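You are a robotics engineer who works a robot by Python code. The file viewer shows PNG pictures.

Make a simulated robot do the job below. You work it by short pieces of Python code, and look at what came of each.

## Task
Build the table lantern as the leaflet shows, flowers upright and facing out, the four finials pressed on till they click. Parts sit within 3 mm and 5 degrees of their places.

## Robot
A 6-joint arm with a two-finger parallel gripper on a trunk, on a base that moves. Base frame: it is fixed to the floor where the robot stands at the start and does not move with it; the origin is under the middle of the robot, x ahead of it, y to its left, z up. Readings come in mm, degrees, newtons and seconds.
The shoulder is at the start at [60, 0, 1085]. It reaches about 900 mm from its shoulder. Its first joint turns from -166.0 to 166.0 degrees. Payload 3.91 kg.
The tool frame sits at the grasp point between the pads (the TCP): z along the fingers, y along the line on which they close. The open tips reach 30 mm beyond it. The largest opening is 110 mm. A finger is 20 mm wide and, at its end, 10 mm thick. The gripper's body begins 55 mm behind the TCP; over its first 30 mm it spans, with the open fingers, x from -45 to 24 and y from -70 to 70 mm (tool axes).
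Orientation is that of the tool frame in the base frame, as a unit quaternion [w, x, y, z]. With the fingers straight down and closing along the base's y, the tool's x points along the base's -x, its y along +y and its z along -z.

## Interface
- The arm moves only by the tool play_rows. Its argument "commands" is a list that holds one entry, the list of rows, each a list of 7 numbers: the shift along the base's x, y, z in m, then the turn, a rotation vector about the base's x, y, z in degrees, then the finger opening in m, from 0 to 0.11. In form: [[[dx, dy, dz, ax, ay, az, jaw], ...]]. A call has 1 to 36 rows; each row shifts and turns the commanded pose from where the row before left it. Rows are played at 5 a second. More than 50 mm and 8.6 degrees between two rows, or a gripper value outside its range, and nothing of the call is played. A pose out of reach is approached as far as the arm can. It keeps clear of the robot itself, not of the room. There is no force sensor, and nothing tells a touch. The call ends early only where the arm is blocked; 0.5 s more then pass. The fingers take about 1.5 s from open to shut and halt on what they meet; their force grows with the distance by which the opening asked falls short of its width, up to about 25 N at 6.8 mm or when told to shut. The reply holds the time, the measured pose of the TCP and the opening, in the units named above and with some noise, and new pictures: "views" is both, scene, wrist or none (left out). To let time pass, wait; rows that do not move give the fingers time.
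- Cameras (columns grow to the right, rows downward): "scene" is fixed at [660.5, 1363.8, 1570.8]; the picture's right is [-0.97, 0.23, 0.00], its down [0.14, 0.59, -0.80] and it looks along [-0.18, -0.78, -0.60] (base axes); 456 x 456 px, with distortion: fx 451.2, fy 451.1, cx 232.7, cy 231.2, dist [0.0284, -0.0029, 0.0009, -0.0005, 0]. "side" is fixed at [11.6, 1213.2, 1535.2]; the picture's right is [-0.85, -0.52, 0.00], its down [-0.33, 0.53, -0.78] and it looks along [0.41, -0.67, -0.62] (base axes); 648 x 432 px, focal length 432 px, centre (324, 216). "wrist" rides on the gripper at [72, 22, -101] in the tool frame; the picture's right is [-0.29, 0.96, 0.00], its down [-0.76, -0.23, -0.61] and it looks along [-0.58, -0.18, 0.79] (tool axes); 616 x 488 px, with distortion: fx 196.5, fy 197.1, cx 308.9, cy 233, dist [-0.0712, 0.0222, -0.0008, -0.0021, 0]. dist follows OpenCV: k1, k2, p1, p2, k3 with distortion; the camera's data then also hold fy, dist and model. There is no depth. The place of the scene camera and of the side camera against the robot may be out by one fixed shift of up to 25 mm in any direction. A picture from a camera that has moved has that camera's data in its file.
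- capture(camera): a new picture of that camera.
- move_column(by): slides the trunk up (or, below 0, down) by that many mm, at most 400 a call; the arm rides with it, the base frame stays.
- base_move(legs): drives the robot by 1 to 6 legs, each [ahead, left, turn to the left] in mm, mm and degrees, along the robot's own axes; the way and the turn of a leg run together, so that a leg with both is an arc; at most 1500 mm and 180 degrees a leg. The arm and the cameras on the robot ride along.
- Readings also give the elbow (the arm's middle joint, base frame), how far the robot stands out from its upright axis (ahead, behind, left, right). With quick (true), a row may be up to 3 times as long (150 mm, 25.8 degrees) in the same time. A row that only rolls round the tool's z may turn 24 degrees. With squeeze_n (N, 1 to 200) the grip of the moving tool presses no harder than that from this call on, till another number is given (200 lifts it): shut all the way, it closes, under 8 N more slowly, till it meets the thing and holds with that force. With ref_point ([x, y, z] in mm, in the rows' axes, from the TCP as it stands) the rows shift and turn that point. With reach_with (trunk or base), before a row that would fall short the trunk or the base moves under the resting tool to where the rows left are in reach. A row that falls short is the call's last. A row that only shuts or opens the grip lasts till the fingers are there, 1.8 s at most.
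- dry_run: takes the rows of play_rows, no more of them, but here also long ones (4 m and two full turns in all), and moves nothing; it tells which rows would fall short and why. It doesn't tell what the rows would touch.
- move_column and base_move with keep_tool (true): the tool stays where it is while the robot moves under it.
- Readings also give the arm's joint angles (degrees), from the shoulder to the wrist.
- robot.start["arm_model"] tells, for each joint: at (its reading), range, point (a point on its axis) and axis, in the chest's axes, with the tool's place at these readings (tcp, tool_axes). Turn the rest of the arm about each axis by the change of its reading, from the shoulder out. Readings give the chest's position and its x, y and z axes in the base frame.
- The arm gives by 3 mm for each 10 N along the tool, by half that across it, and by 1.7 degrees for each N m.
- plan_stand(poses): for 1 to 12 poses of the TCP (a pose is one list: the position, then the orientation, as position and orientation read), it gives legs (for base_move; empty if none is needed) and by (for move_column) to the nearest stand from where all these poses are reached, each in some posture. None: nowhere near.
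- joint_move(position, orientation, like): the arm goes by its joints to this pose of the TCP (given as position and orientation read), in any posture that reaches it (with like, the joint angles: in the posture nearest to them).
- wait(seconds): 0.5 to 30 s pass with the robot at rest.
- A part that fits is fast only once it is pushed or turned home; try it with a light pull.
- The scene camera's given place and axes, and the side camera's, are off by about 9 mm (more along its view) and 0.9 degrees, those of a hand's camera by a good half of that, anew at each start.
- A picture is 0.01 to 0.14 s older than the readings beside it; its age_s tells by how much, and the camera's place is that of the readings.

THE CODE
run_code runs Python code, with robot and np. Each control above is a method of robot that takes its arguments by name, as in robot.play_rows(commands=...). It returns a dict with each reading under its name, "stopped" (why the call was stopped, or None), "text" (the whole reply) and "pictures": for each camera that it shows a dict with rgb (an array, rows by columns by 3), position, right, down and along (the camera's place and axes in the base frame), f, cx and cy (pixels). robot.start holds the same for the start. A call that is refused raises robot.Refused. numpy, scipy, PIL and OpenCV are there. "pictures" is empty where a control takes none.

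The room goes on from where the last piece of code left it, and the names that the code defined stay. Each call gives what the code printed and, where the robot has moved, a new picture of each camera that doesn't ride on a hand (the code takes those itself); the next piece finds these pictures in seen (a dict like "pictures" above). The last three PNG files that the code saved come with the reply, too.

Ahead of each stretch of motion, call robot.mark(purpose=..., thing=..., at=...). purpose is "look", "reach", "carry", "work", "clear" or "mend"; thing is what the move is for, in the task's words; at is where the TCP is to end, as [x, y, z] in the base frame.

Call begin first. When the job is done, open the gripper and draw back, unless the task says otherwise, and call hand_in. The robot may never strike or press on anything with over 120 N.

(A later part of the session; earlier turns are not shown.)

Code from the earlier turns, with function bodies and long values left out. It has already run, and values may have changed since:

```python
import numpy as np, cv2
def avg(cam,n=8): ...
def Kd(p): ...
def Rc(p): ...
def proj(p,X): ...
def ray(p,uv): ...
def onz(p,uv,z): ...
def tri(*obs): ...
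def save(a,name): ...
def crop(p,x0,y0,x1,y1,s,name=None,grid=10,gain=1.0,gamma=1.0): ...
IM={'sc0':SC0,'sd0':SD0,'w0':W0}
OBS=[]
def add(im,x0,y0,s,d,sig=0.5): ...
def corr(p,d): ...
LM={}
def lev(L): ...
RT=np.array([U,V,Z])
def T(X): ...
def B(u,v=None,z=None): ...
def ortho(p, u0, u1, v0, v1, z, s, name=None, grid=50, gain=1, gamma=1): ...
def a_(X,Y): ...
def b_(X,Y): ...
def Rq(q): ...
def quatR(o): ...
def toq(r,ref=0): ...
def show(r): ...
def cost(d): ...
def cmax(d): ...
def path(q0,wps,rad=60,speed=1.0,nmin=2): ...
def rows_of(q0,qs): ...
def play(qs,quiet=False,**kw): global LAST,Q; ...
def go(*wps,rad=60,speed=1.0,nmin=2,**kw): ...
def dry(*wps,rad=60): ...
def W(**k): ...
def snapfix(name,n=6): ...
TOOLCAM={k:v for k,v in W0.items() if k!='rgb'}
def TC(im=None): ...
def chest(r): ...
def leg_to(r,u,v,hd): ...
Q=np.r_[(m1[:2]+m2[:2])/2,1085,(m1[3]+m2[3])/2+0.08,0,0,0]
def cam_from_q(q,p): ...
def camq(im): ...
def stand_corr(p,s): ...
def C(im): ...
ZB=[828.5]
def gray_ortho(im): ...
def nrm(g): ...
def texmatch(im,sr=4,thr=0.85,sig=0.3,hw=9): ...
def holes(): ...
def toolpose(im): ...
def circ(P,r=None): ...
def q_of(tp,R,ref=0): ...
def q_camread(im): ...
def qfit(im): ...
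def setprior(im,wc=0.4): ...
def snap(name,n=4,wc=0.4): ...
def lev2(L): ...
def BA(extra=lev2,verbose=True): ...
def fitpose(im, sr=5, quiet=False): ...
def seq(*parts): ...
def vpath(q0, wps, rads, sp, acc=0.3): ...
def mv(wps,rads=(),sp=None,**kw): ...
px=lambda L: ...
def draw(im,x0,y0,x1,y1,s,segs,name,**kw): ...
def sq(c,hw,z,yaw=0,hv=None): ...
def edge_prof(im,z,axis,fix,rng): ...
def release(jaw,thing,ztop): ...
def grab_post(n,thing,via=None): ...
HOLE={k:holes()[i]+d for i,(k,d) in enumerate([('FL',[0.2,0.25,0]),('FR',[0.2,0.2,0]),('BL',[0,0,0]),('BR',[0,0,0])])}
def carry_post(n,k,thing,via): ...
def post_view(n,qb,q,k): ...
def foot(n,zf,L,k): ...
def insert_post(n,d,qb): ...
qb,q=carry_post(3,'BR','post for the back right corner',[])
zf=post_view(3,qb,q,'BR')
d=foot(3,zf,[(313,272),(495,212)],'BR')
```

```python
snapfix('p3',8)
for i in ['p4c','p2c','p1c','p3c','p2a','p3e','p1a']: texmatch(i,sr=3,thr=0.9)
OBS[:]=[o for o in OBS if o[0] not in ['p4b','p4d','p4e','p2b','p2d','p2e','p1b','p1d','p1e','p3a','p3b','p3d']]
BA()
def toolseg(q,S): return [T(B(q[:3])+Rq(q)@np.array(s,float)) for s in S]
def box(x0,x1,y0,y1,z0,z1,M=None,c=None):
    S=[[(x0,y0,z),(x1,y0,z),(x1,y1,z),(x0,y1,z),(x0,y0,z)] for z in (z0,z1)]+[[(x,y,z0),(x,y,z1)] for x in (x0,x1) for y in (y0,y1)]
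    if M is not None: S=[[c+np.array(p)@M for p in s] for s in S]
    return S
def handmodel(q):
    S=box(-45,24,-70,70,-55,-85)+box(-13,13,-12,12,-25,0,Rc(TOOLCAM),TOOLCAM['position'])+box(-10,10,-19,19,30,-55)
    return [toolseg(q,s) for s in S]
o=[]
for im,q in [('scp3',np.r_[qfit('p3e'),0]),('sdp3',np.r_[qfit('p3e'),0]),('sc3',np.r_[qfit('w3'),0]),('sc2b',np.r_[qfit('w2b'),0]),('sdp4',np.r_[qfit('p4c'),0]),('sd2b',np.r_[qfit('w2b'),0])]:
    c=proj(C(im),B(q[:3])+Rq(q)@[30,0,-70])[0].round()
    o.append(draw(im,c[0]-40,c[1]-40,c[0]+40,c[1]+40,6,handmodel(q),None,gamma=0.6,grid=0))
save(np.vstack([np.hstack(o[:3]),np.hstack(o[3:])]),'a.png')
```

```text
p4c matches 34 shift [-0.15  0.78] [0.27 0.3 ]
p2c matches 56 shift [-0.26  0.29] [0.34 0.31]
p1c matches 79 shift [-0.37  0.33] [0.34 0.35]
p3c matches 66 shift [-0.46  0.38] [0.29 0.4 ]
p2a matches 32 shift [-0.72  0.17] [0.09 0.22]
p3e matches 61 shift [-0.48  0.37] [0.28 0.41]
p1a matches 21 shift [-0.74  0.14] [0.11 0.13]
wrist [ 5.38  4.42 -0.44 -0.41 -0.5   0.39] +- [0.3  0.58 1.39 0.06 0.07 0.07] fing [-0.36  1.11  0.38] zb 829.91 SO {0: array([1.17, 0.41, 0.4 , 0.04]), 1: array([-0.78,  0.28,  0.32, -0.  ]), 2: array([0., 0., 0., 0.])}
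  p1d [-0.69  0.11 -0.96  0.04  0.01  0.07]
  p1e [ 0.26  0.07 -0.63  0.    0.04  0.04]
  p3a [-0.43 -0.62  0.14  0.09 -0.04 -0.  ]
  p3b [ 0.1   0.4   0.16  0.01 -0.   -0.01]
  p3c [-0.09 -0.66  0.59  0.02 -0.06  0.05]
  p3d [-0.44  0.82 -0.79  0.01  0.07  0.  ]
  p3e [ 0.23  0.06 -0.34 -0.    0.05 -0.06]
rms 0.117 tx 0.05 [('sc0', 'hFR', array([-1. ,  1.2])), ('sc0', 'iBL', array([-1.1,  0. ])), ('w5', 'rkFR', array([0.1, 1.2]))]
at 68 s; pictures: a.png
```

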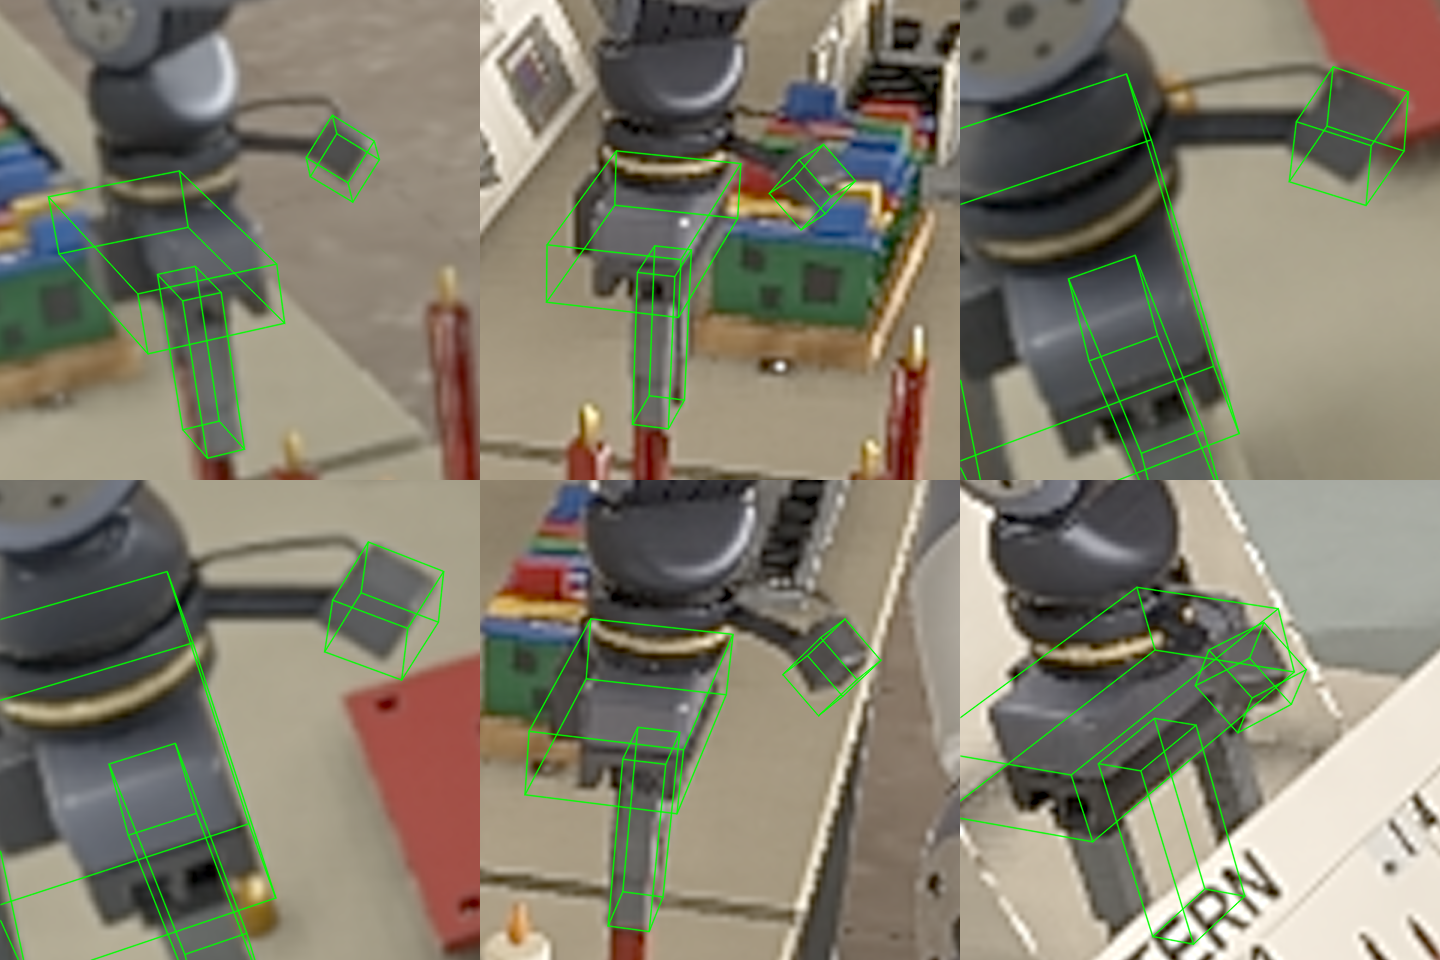

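```python
print(holes()); 
for n in ['l1L','l1R','l2R','l3R','l4R','bR','bL','gR','gL','gLb']: print(n,T(LM[n]))
release(32,'back right post',1040)
mv([W(z=1045)],[],[0.6])
snap('v1'); fitpose('v1')
l=T(LM['l4R']); robot.mark(purpose='reach',thing='first lattice',at=B(l[0],l[1]+58,857).tolist())
wps=[[l[0]+20,l[1]+30,1040,88,0,0,26],[l[0],l[1]+58,1000,90,0,0,26],[l[0],l[1]+58,915,90,0,0,26]]
mv([[l[0],l[1]+58,1040,90,0,0,26],wps[2]],[(150,90)],[1,0.5])
snap('l4h')
crop(IM['l4h'],100,0,520,300,3.4,'w.png',grid=20)
crop(IM['v1'],230,0,616,260,3.7,'a.png',grid=20)
```

```text
[[ 472.97   16.    829.9 ]
 [ 473.58 -124.    829.91]
 [ 612.94   16.9   829.91]
 [ 613.55 -123.08  829.91]]
l1L [648.39 713.36 835.55]
l1R [649.41 584.29 835.64]
l2R [606.17 583.95 835.6 ]
l3R [561.53 583.44 835.62]
l4R [516.89 582.72 835.74]
bR [646.42 738.93 907.42]
bL [645.86 870.08 907.58]
gR [519.89 738.24 907.16]
gL [519.98 867.72 907.75]
gLb [515.56 868.18 813.93]
n 6 cmd [ 610.6 -122.4 1045.     0.5    0.     0.    32. ] err [-0.95 -2.27 -2.9  -0.21  0.13 -0.1 ] gap 32.3 J [53.5, 53.8, 0.0, 54.8, -0.1, 71.3, -54.1] trunk 5.0 stop None
v1 n 79 rms 0.076 fit [ 609.58 -123.12 1043.01    0.29    0.06    0.01] -cmd [-0.99 -0.76 -1.99 -0.21  0.06  0.01]
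n 24 cmd [516.9 640.7 915.   90.    0.    0.   26. ] err [ 0.14 -0.83 -5.6  -0.3   0.2  -0.3 ] gap 25.7 J [-49.6, 45.7, 0.0, 104.0, -0.5, 30.2, -40.1] trunk 5.0 stop None
at 77 s; pictures: scene, side, w.png, a.png
```

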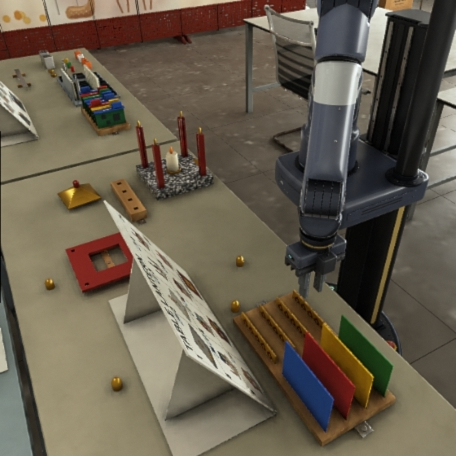

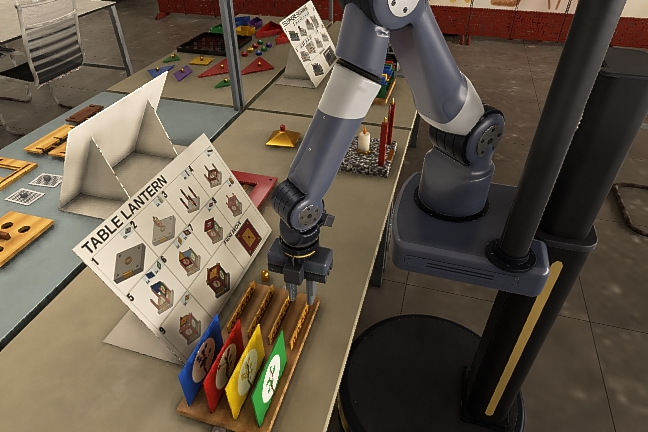

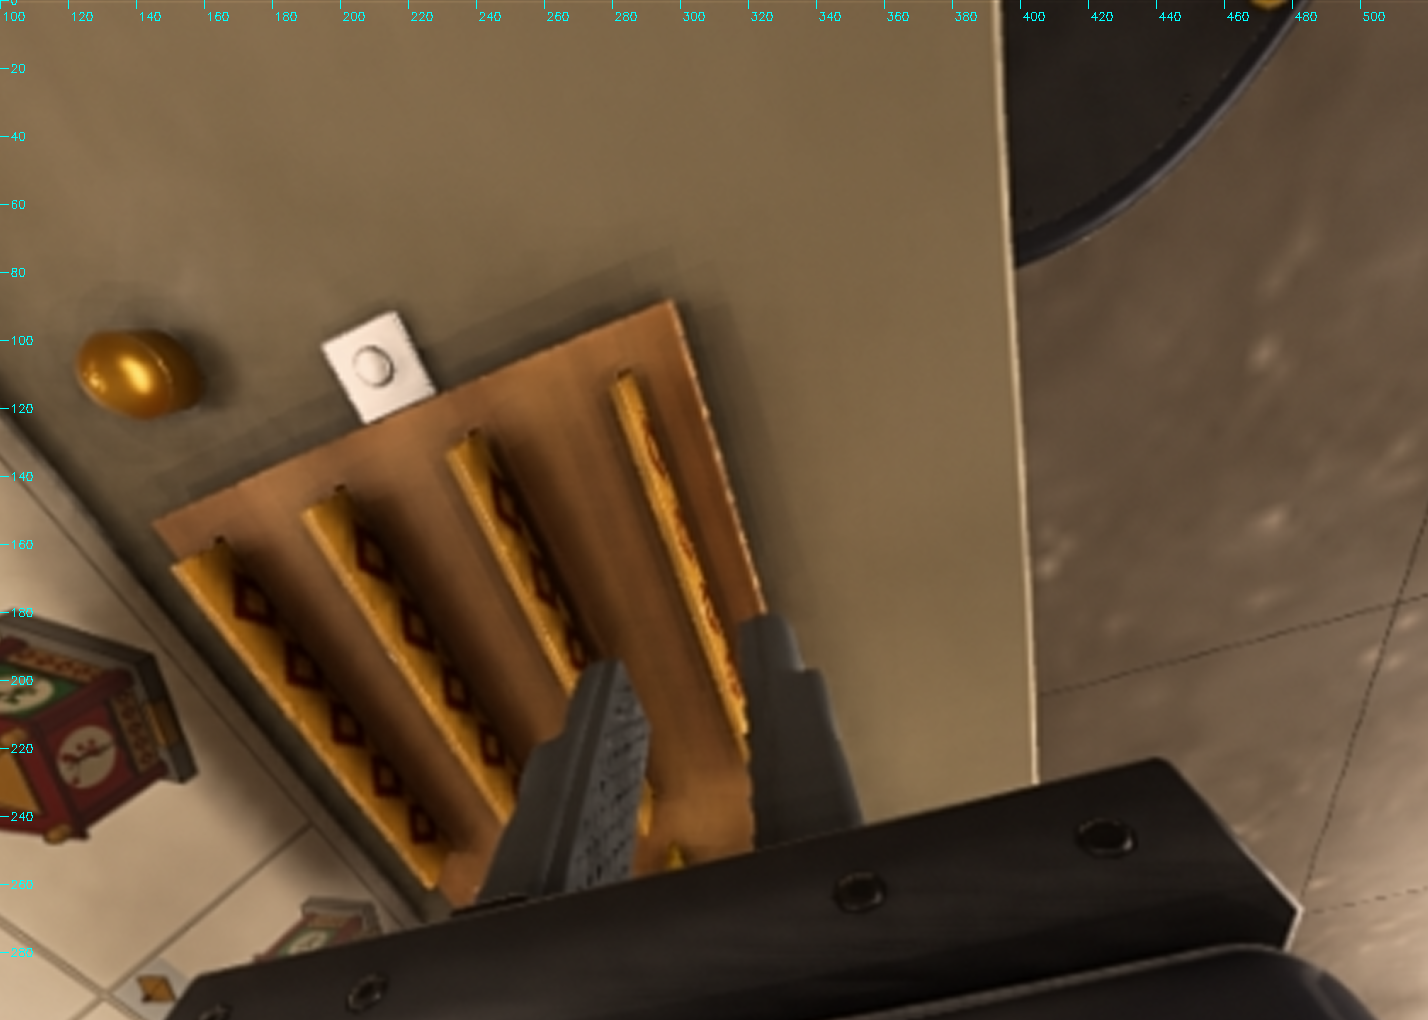

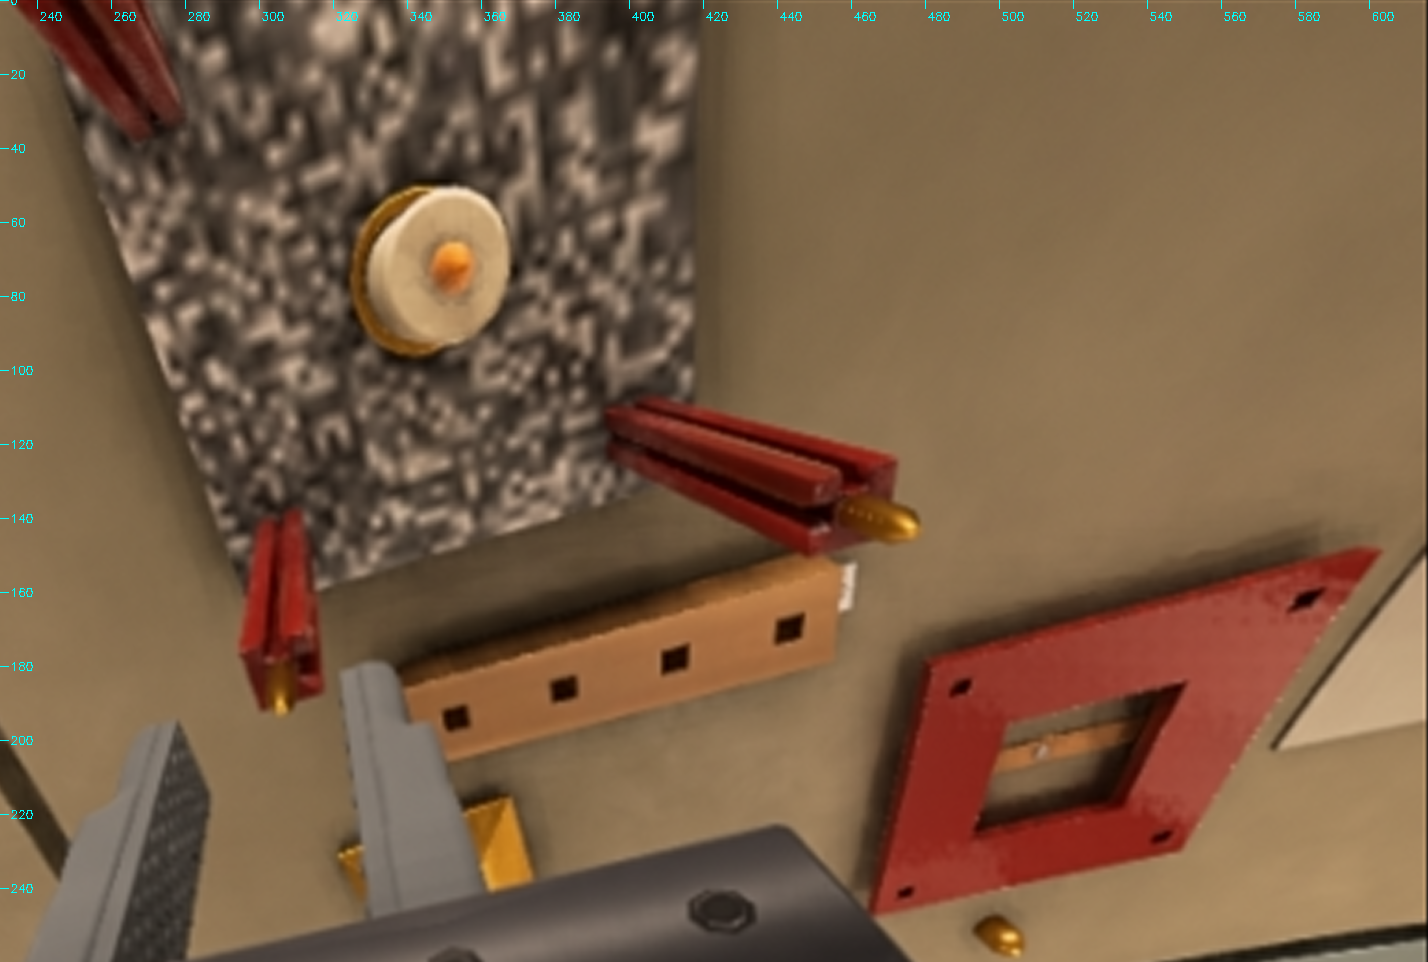

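```python
crop(IM['l4h'],110,80,330,275,6.4,'w.png',gamma=0.8)
print(q_camread('l4h')-Q[:6])
crop(IM['l4h'],0,150,230,330,5,'a.png',gamma=0.7)
```

```text
[ 0.43  1.22 -5.49 -0.48  0.07 -0.27]
at 77 s; pictures: w.png, a.png
```

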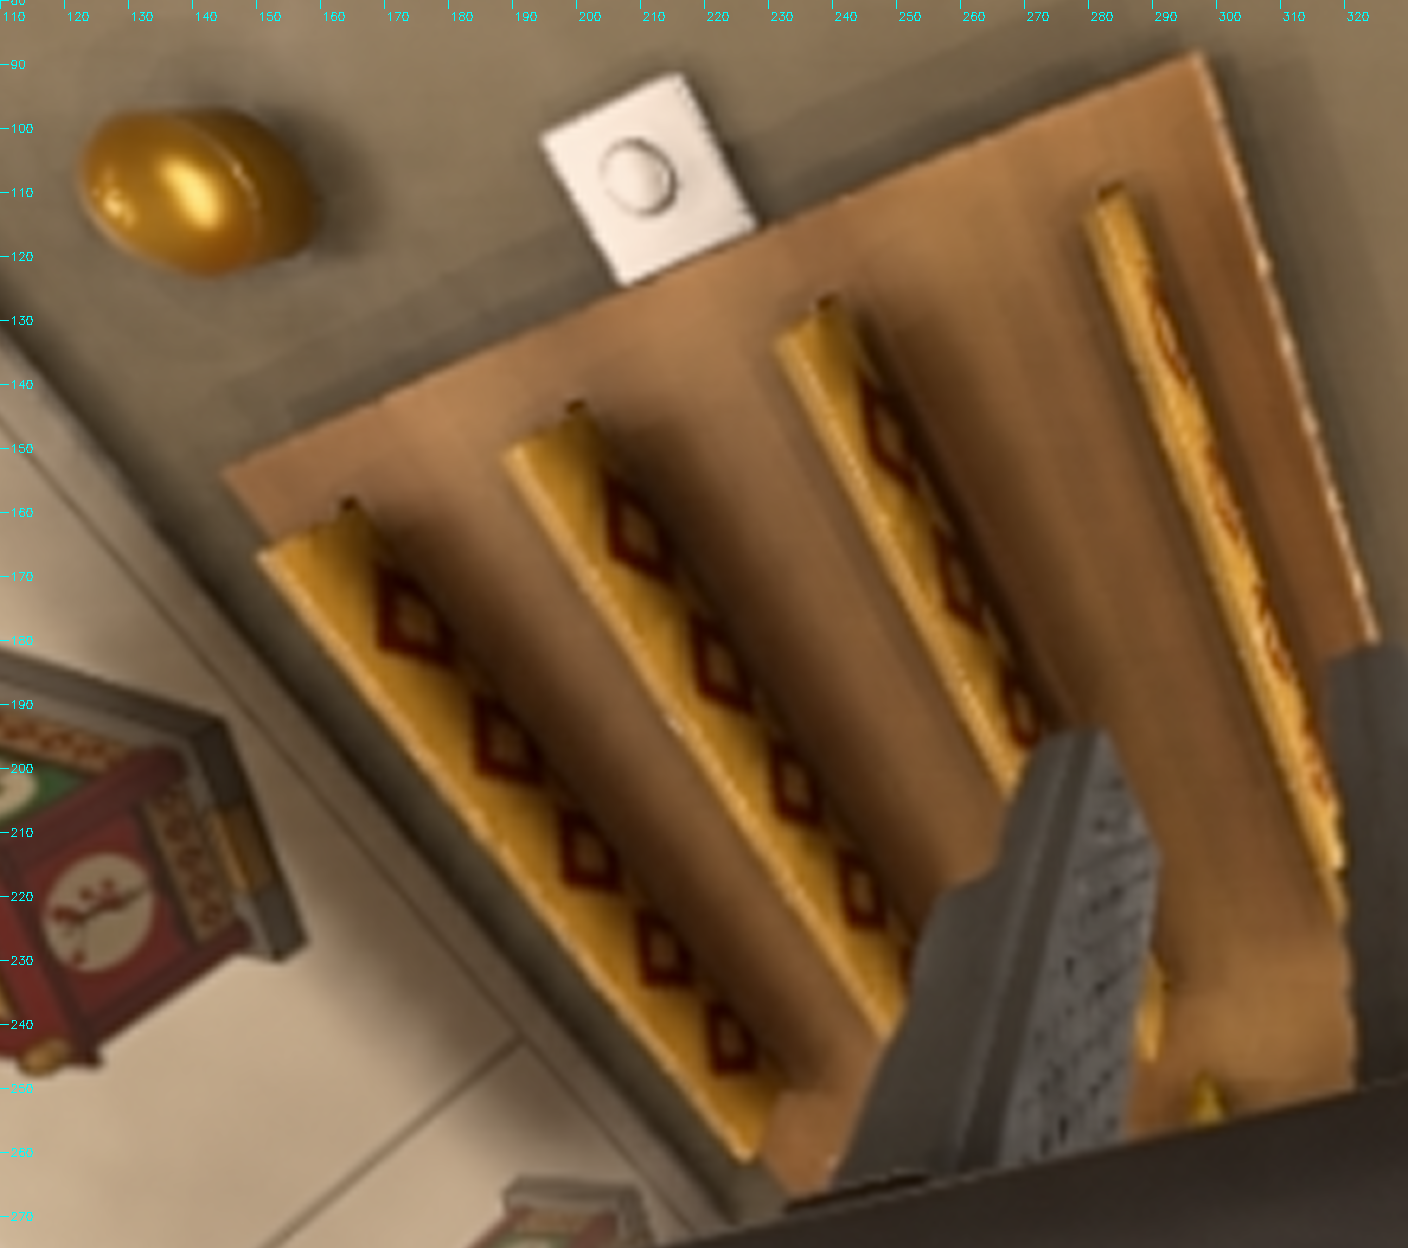

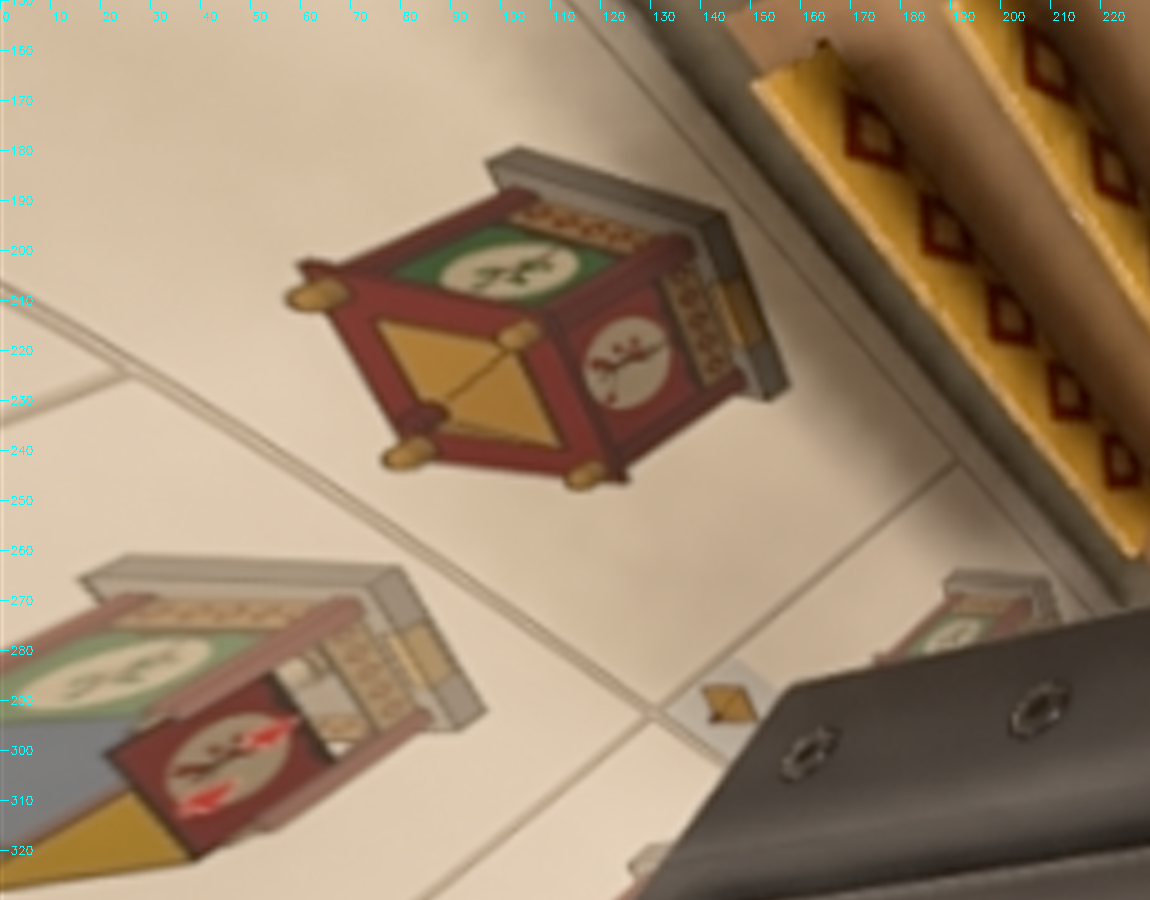

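```python
setprior('l4h',0.1)
add('l4h',110,80,6.4,dict(l1R=(264,555),l2R=(509,455),l3R=(784,343),l4R=(1094,216),l1L=(748,1160),finB=(197,193)),0.4)
add('v1',230,0,3.7,dict(fFR=(961,687),fFL=(1306,599),fBL=(1161,836),fBR=(906,892),iFL=(1187,682),iBR=(974,834),finC=(1000,936)))
texmatch('v1',sr=3,thr=0.9)
BA()
for n in ['l1L','l1R','l2R','l3R','l4R','finB']: print(n,T(LM[n]))
print(qfit('l4h')-Q[:6], T(onz(C('l4h'),(110+1152/6.4,80+1060/6.4),LM['l1L'][2])))
HOLE={k:holes()[i]+d for i,(k,d) in enumerate([('FL',[0.2,0.2,0]),('FR',[0.2,0.2,0]),('BL',[0,0,0]),('BR',[0,0,0])])}
ZP=ZB[0]+140
def posts_view(ims,name='a.png',ks=None,s=14):
    os_=[]
    for im in ims:
        for k,hh in HOLE.items():
            if ks and k not in ks: continue
            X=B(hh[0],hh[1],ZP); p=C(im); c=(X-p['position'])@Rc(p).T
            if c[2]<=0 or np.hypot(*c[:2])>2*c[2]: continue
            uv=proj(p,X)[0]
            if 10<uv[0]<606 and 5<uv[1]<300:
                o=ortho(p,hh[0]-14,hh[0]+14,hh[1]-14,hh[1]+14,ZP,s,grid=0,gamma=0.7)
                cv2.rectangle(o,(5*s,5*s),(23*s,23*s),(0,255,0),1); cv2.drawMarker(o,(14*s,14*s),(0,255,0),0,20); cv2.putText(o,im+k,(2,12),0,.45,(255,255,0)); os_.append(o[:28*s-2,:28*s-2])
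    while len(os_)%4: os_.append(os_[0]*0)
    save(np.vstack([np.hstack(os_[i:i+4]) for i in range(0,len(os_),4)]),name)
posts_view(['v1','p3c','p3e','p2c','p1c'],s=12)
```

```text
v1 matches 76 shift [-0.25  0.68] [0.31 0.37]
wrist [ 5.4   4.42 -0.66 -0.4  -0.5   0.4 ] +- [0.28 0.58 1.27 0.06 0.06 0.06] fing [-0.34  1.2   0.47] zb 830.01 SO {0: array([1.12, 0.32, 0.41, 0.05]), 1: array([-0.66,  0.24,  0.39,  0.  ]), 2: array([0., 0., 0., 0.])}
  p3a [-0.43 -0.62  0.14  0.09 -0.04 -0.  ]
  p3b [ 0.1   0.4   0.16  0.01 -0.   -0.01]
  p3c [-0.12 -0.6   0.63  0.02 -0.06  0.04]
  p3d [-0.44  0.82 -0.79  0.01  0.07  0.  ]
  p3e [ 0.21  0.11 -0.3  -0.01  0.04 -0.07]
  v1 [ 0.32 -0.64 -0.36  0.04  0.01  0.07]
  l4h [ 0.06 -0.35  0.08  0.03  0.01  0.01]
rms 0.117 tx 0.05 [('sc0', 'hFR', array([-1. ,  1.1])), ('sc0', 'iBL', array([-1.2,  0. ])), ('v1', 'iBR', array([-0.3,  1.1])), ('w5', 'rkFR', array([0.1, 1.2]))]
l1L [648.6  714.93 837.65]
l1R [649.81 584.73 837.27]
l2R [605.95 584.91 837.1 ]
l3R [561.8  584.8  837.36]
l4R [517.7  584.09 837.54]
finB [642.61 541.56 811.14]
[ 0.1  -0.06 -5.31 -0.36  0.15 -0.24] [[560.4  714.45 837.65]]
at 77 s; pictures: a.png
```

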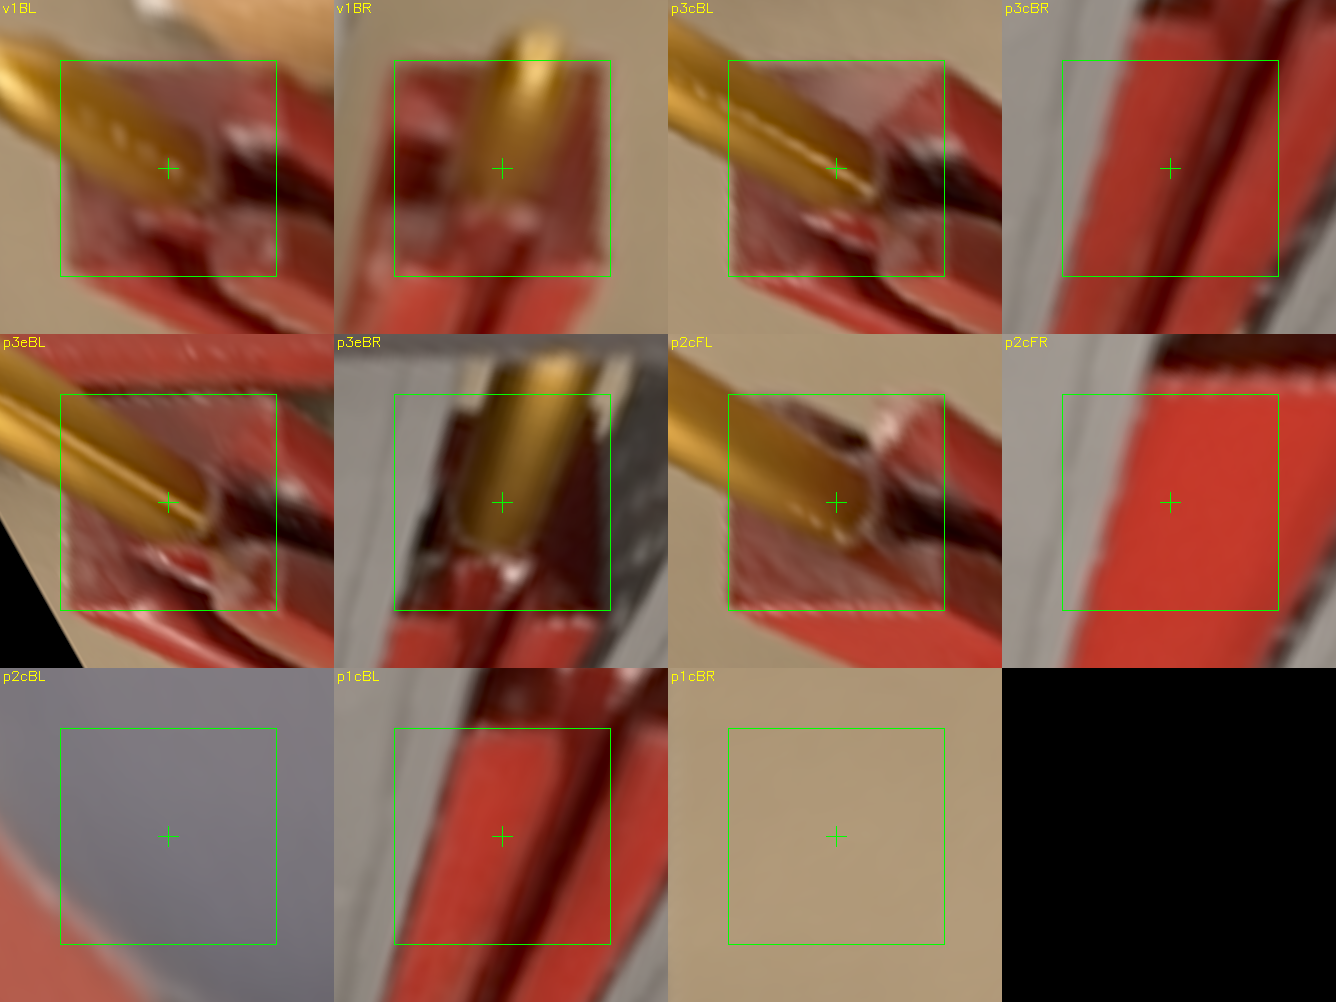

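```python
print([T(onz(C('l4h'),(110+349/6.4,80+503/6.4),z))[0] for z in (812,815,818)])
mv([[517.1,642.2,858,90.9,0,0,20]],[],[0.4])
snap('l4a',wc=0); print(qfit('l4a'))
crop(IM['l4a'],200,40,380,270,5,'w.png',gamma=0.8)
```

```text
[array([652.49, 584.09, 812.  ]), array([650.08, 583.93, 815.  ]), array([647.67, 583.77, 818.  ])]
n 5 cmd [517.1 642.2 858.   90.9   0.    0.   20. ] err [-1.29  0.08 -3.7  -0.53  0.27 -0.21] gap 21.2 J [-49.9, 54.5, 0.0, 102.2, -0.7, 23.3, -40.3] trunk 5.0 stop None
[515.98 642.33 854.02  90.35   0.23  -0.2 ]
at 78 s; pictures: scene, side, w.png
```

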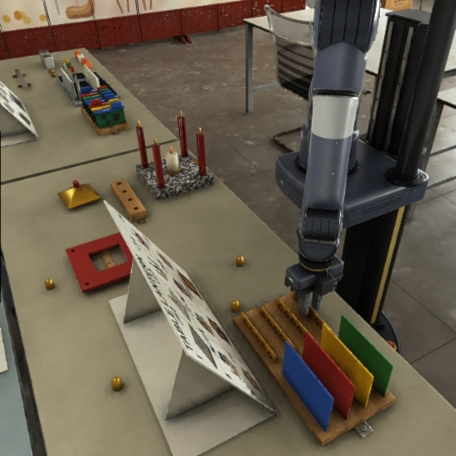

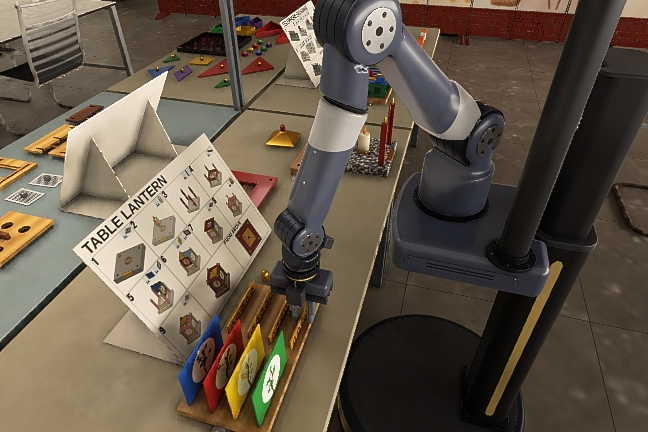

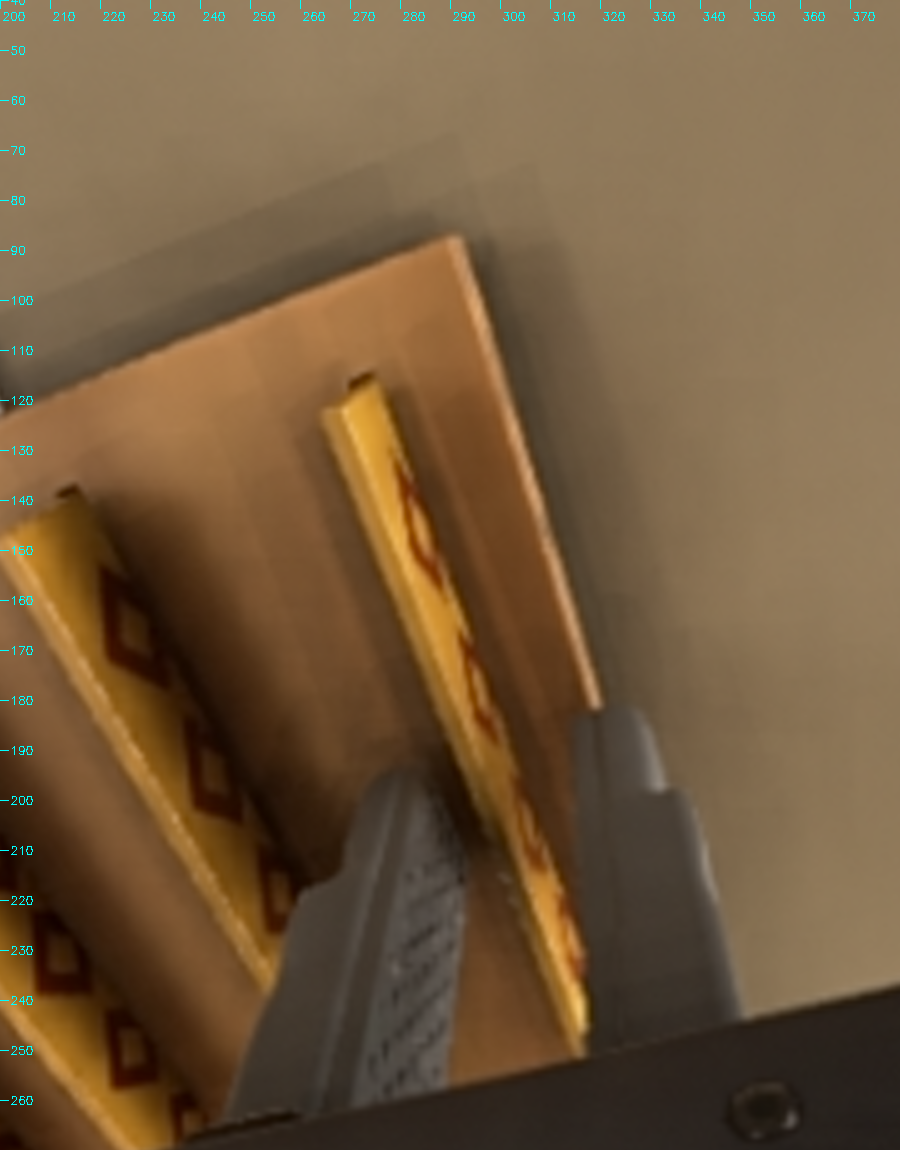

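```python
add('l4a',200,40,5,dict(l4R=(332,411),l3R=(5,541)),0.4)
BA(verbose=False); print(T(LM['l4R']),T(LM['l3R']),qfit('l4a'))
zt=qfit('l4a')[2]-T(LM['l4R'])[2]; print(zt,onz(TC(),[(200+332/5,40+411/5),(200+577/5,40+1050/5)],zt))
play([W(jaw=0)],squeeze_n=25)
snap('l4b',wc=0)
crop(IM['l4b'],240,95,340,255,8,'w.png',gamma=0.8)
```

```text
[517.94 584.02 837.21] [561.78 584.7  836.81] [515.9  642.47 854.4   90.35   0.22  -0.21]
17.188526795831194 [[ 58.41  -1.66  17.19]
 [-41.06  -2.67  17.19]]
n 1 cmd [517.1 642.2 858.   90.9   0.    0.    0. ] err [ 0.53  0.32 -3.5  -0.21  0.14 -0.39] gap 2.1 J [-49.9, 54.5, 0.0, 102.1, -1.1, 23.2, -40.3] trunk 5.0 stop None
at 79 s; pictures: scene, side, w.png
```

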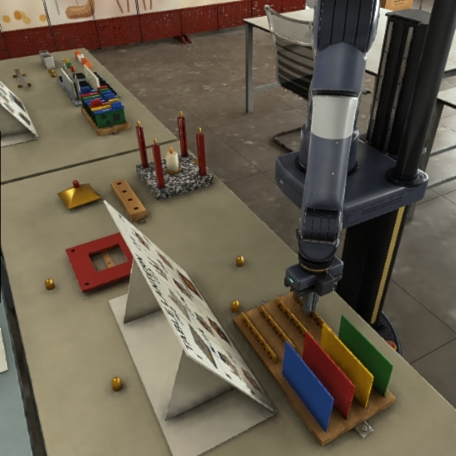

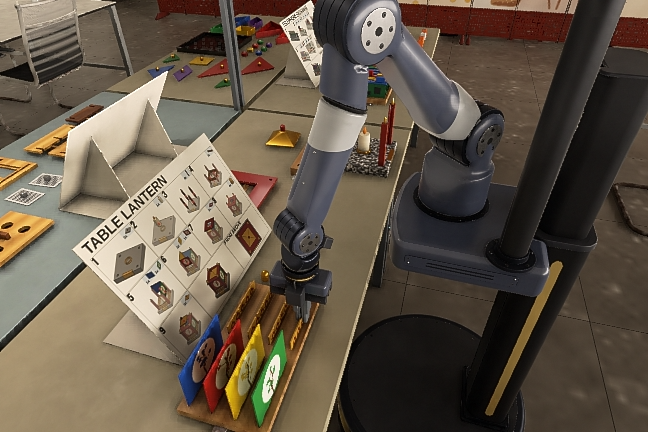

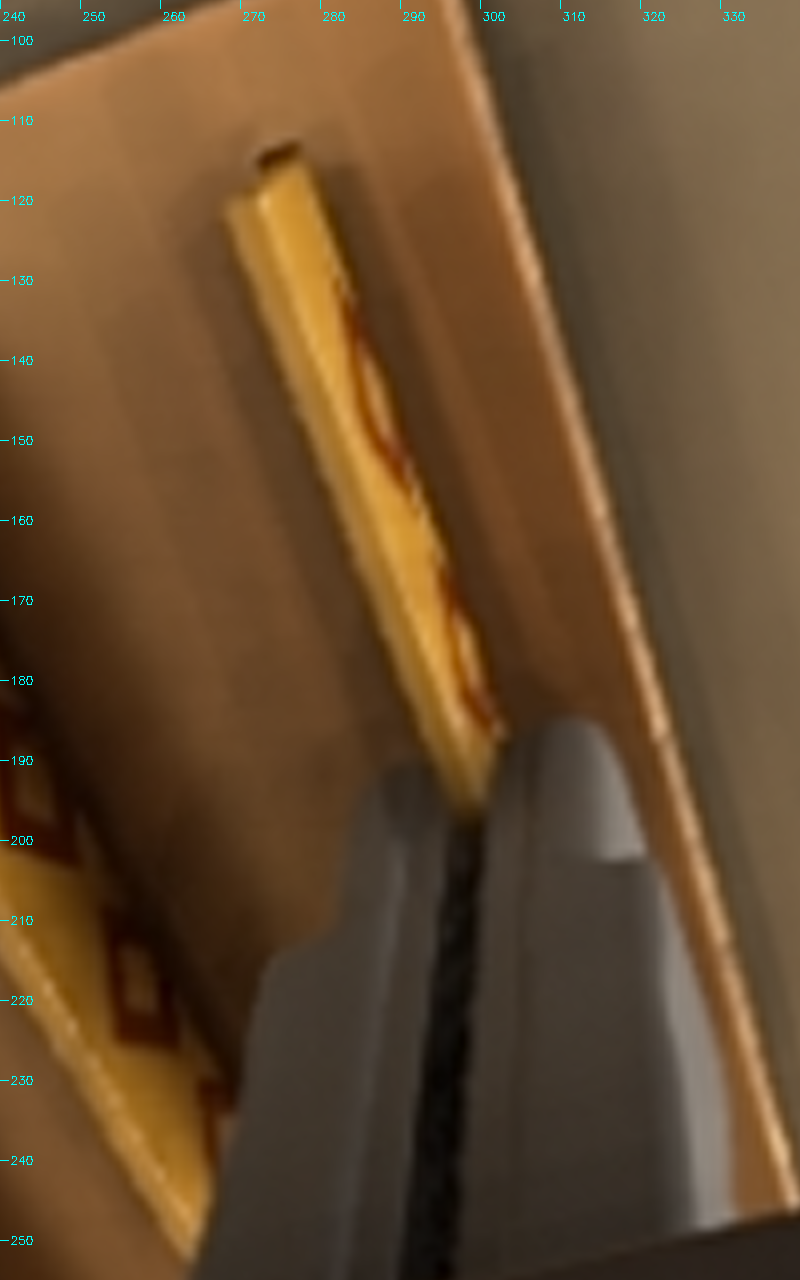

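```python
SIDE={'back':('BL','BR'),'front':('FL','FR'),'left':('FL','BL'),'right':('FR','BR')}
def side_pose(side,yaw,xc,yc=0):
    # tool u,v so that the tool point (xc,yc) lies midway between the side's posts
    a,b=[HOLE[k] for k in SIDE[side]]; c=(a+b)/2; R=RT@Rq([0,0,0,yaw,0,0]); return (c-R@[xc,yc,0])[:2]
YB=0.36
e=side_pose('back',90+YB,-6.6); print(e)
robot.mark(purpose='carry',thing='lattice for the back',at=B(e[0],e[1],880).tolist())
wps=[W(z=960),[560,450,1075,90.4,0,0,0],[*e,1075,90.4,0,0,0],[*e,1054,90.4,0,0,0]]
dry(*wps)
mv(wps,[(70,80),100,(60,18)],[0.3,1,1,0.3])
snap('L1h'); q=fitpose('L1h')
crop(IM['L1h'],150,20,450,270,4.6,'w.png',gamma=0.8)
```

```text
[613.23 -59.63]
22 every row is in reach
n 26 cmd [ 613.2  -59.6 1054.    90.4    0.     0.     0. ] err [ 1.37 -0.8  -4.1  -0.03  0.02 -0.16] gap 1.8 J [49.1, 46.0, 0.0, 67.7, 0.0, 66.1, -140.0] trunk 5.0 stop None
L1h n 85 rms 0.092 fit [ 613.82  -60.87 1051.99   90.47   -0.2    -0.18] -cmd [ 0.59 -1.24 -2.01  0.07 -0.2  -0.18]
at 85 s; pictures: scene, side, w.png
```

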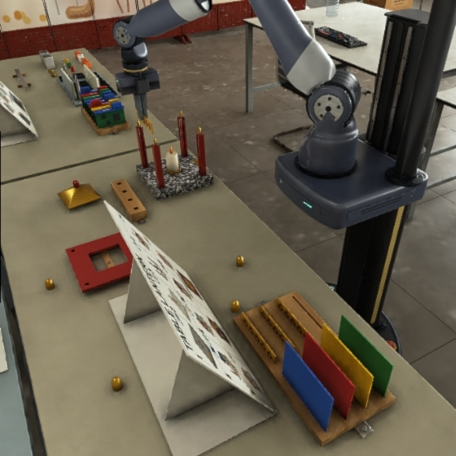

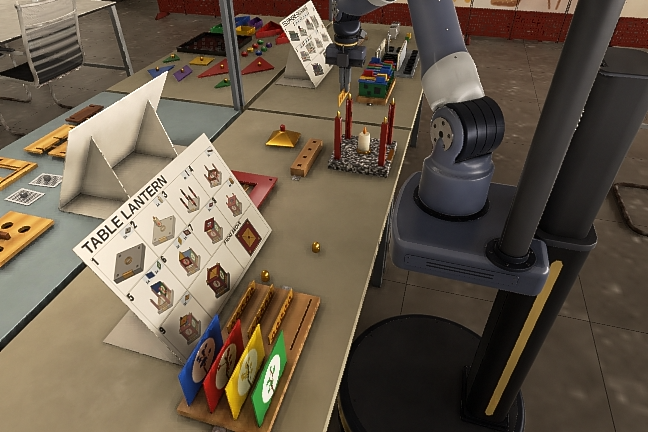

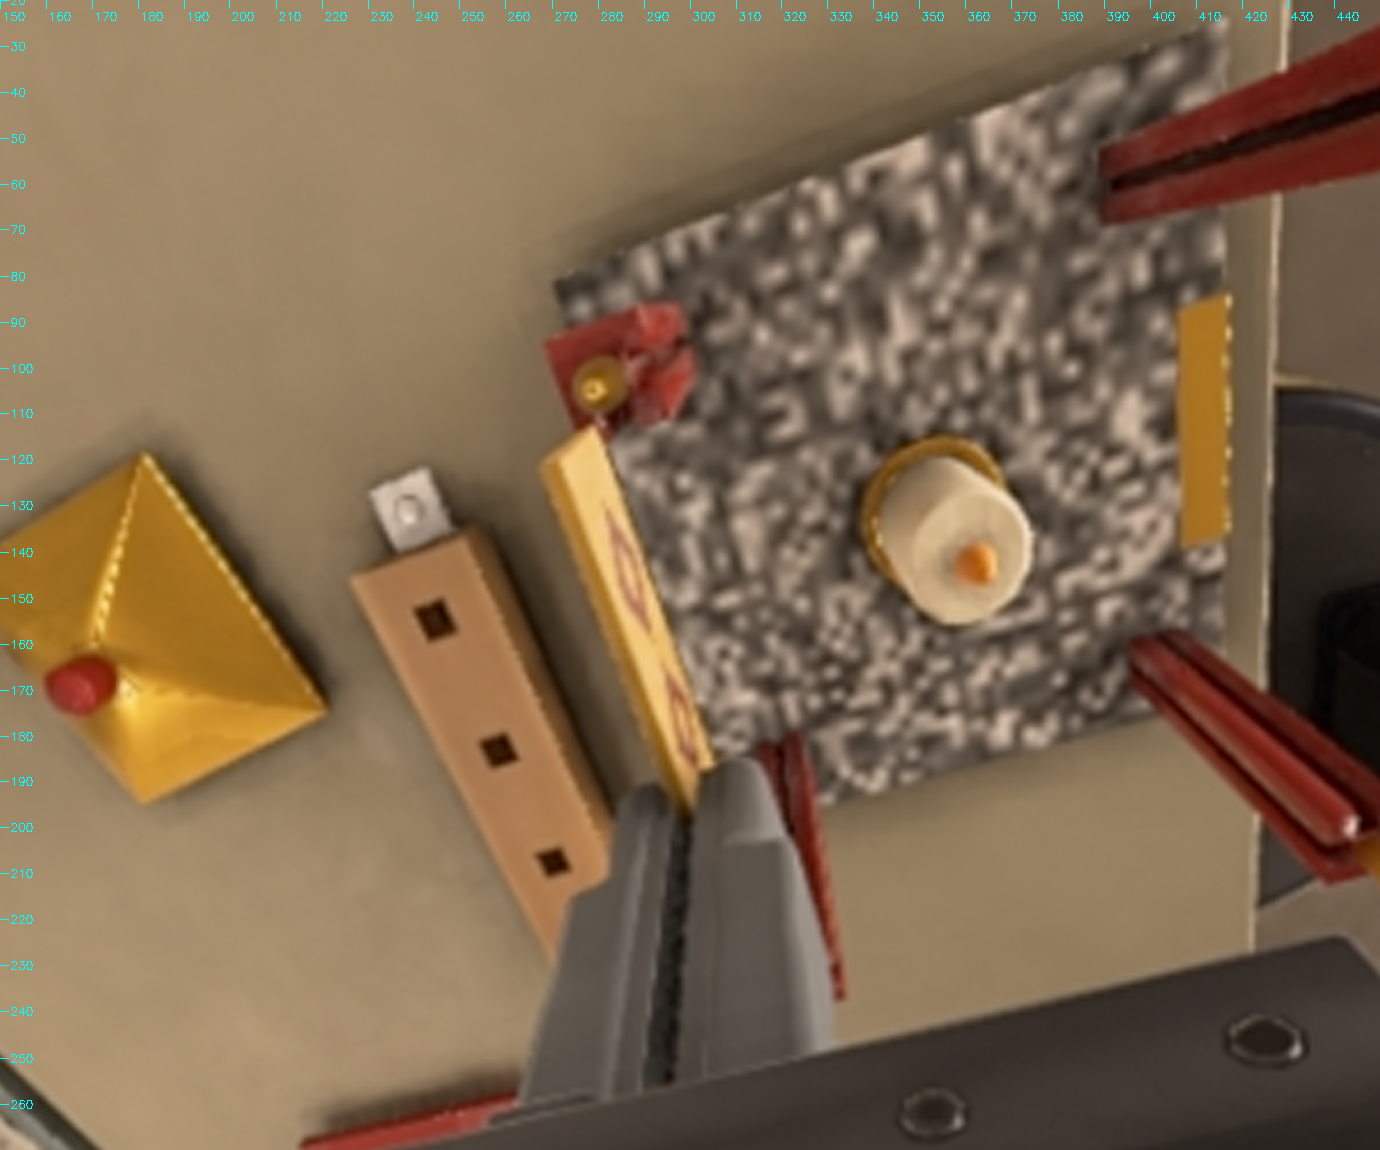

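```python
texmatch('L1h',sr=3,thr=0.9)
add('L1h',150,20,4.6,dict(knob=(79,686)),1.0)
BA()
HOLE={k:holes()[i]+d for i,(k,d) in enumerate([('FL',[0.2,0.2,0]),('FR',[0.2,0.2,0]),('BL',[0,0,0]),('BR',[0,0,0])])}; ZP=ZB[0]+140
print(qfit('L1h'))
def plate(x1,zt,h,t=1.5,L=130,y=0):
    return box(x1-L,x1,y-t,y+t,zt,zt+h)
def tdraw(im,x0,y0,x1,y1,s,S,name=None,**kw):
    return draw(TC(im),x0,y0,x1,y1,s,[[T(p) for p in s_] for s_ in S],name,**kw)
a=crop(IM['L1h'],260,80,310,140,14,None,gamma=0.9); b=tdraw('L1h',260,80,310,140,14,plate(58.4,17.2,32))
save(np.hstack([a,b]),'w.png')
posts_view(['L1h'],s=12)
```

```text
L1h matches 81 shift [-0.21  0.68] [0.28 0.39]
wrist [ 5.38  4.38 -0.78 -0.42 -0.49  0.4 ] +- [0.27 0.58 1.06 0.06 0.06 0.06] fing [-0.34  1.24  0.49] zb 830.13 SO {0: array([1.12, 0.33, 0.37, 0.05]), 1: array([-0.67,  0.24,  0.39, -0.  ]), 2: array([0., 0., 0., 0.])}
  p3c [-0.1  -0.62  0.62  0.02 -0.07  0.05]
  p3d [-0.44  0.82 -0.79  0.01  0.07  0.  ]
  p3e [ 0.23  0.1  -0.31 -0.    0.04 -0.06]
  v1 [ 0.34 -0.67 -0.37  0.05  0.    0.07]
  l4h [-0.03 -0.56  0.25  0.03  0.01  0.01]
  l4a [ 0.13  0.33 -0.22 -0.01 -0.   -0.01]
  L1h [-0.1  -0.06 -0.08 -0.05  0.05 -0.07]
rms 0.115 tx 0.051 [('sc0', 'hFR', array([-1. ,  1.1])), ('sc0', 'iBL', array([-1.2,  0. ])), ('v1', 'iBR', array([-0.3,  1.1])), ('w5', 'rkFR', array([0.1, 1.2]))]
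[ 614.07  -60.08 1051.93   90.48   -0.03   -0.1 ]
at 85 s; pictures: w.png, a.png
```

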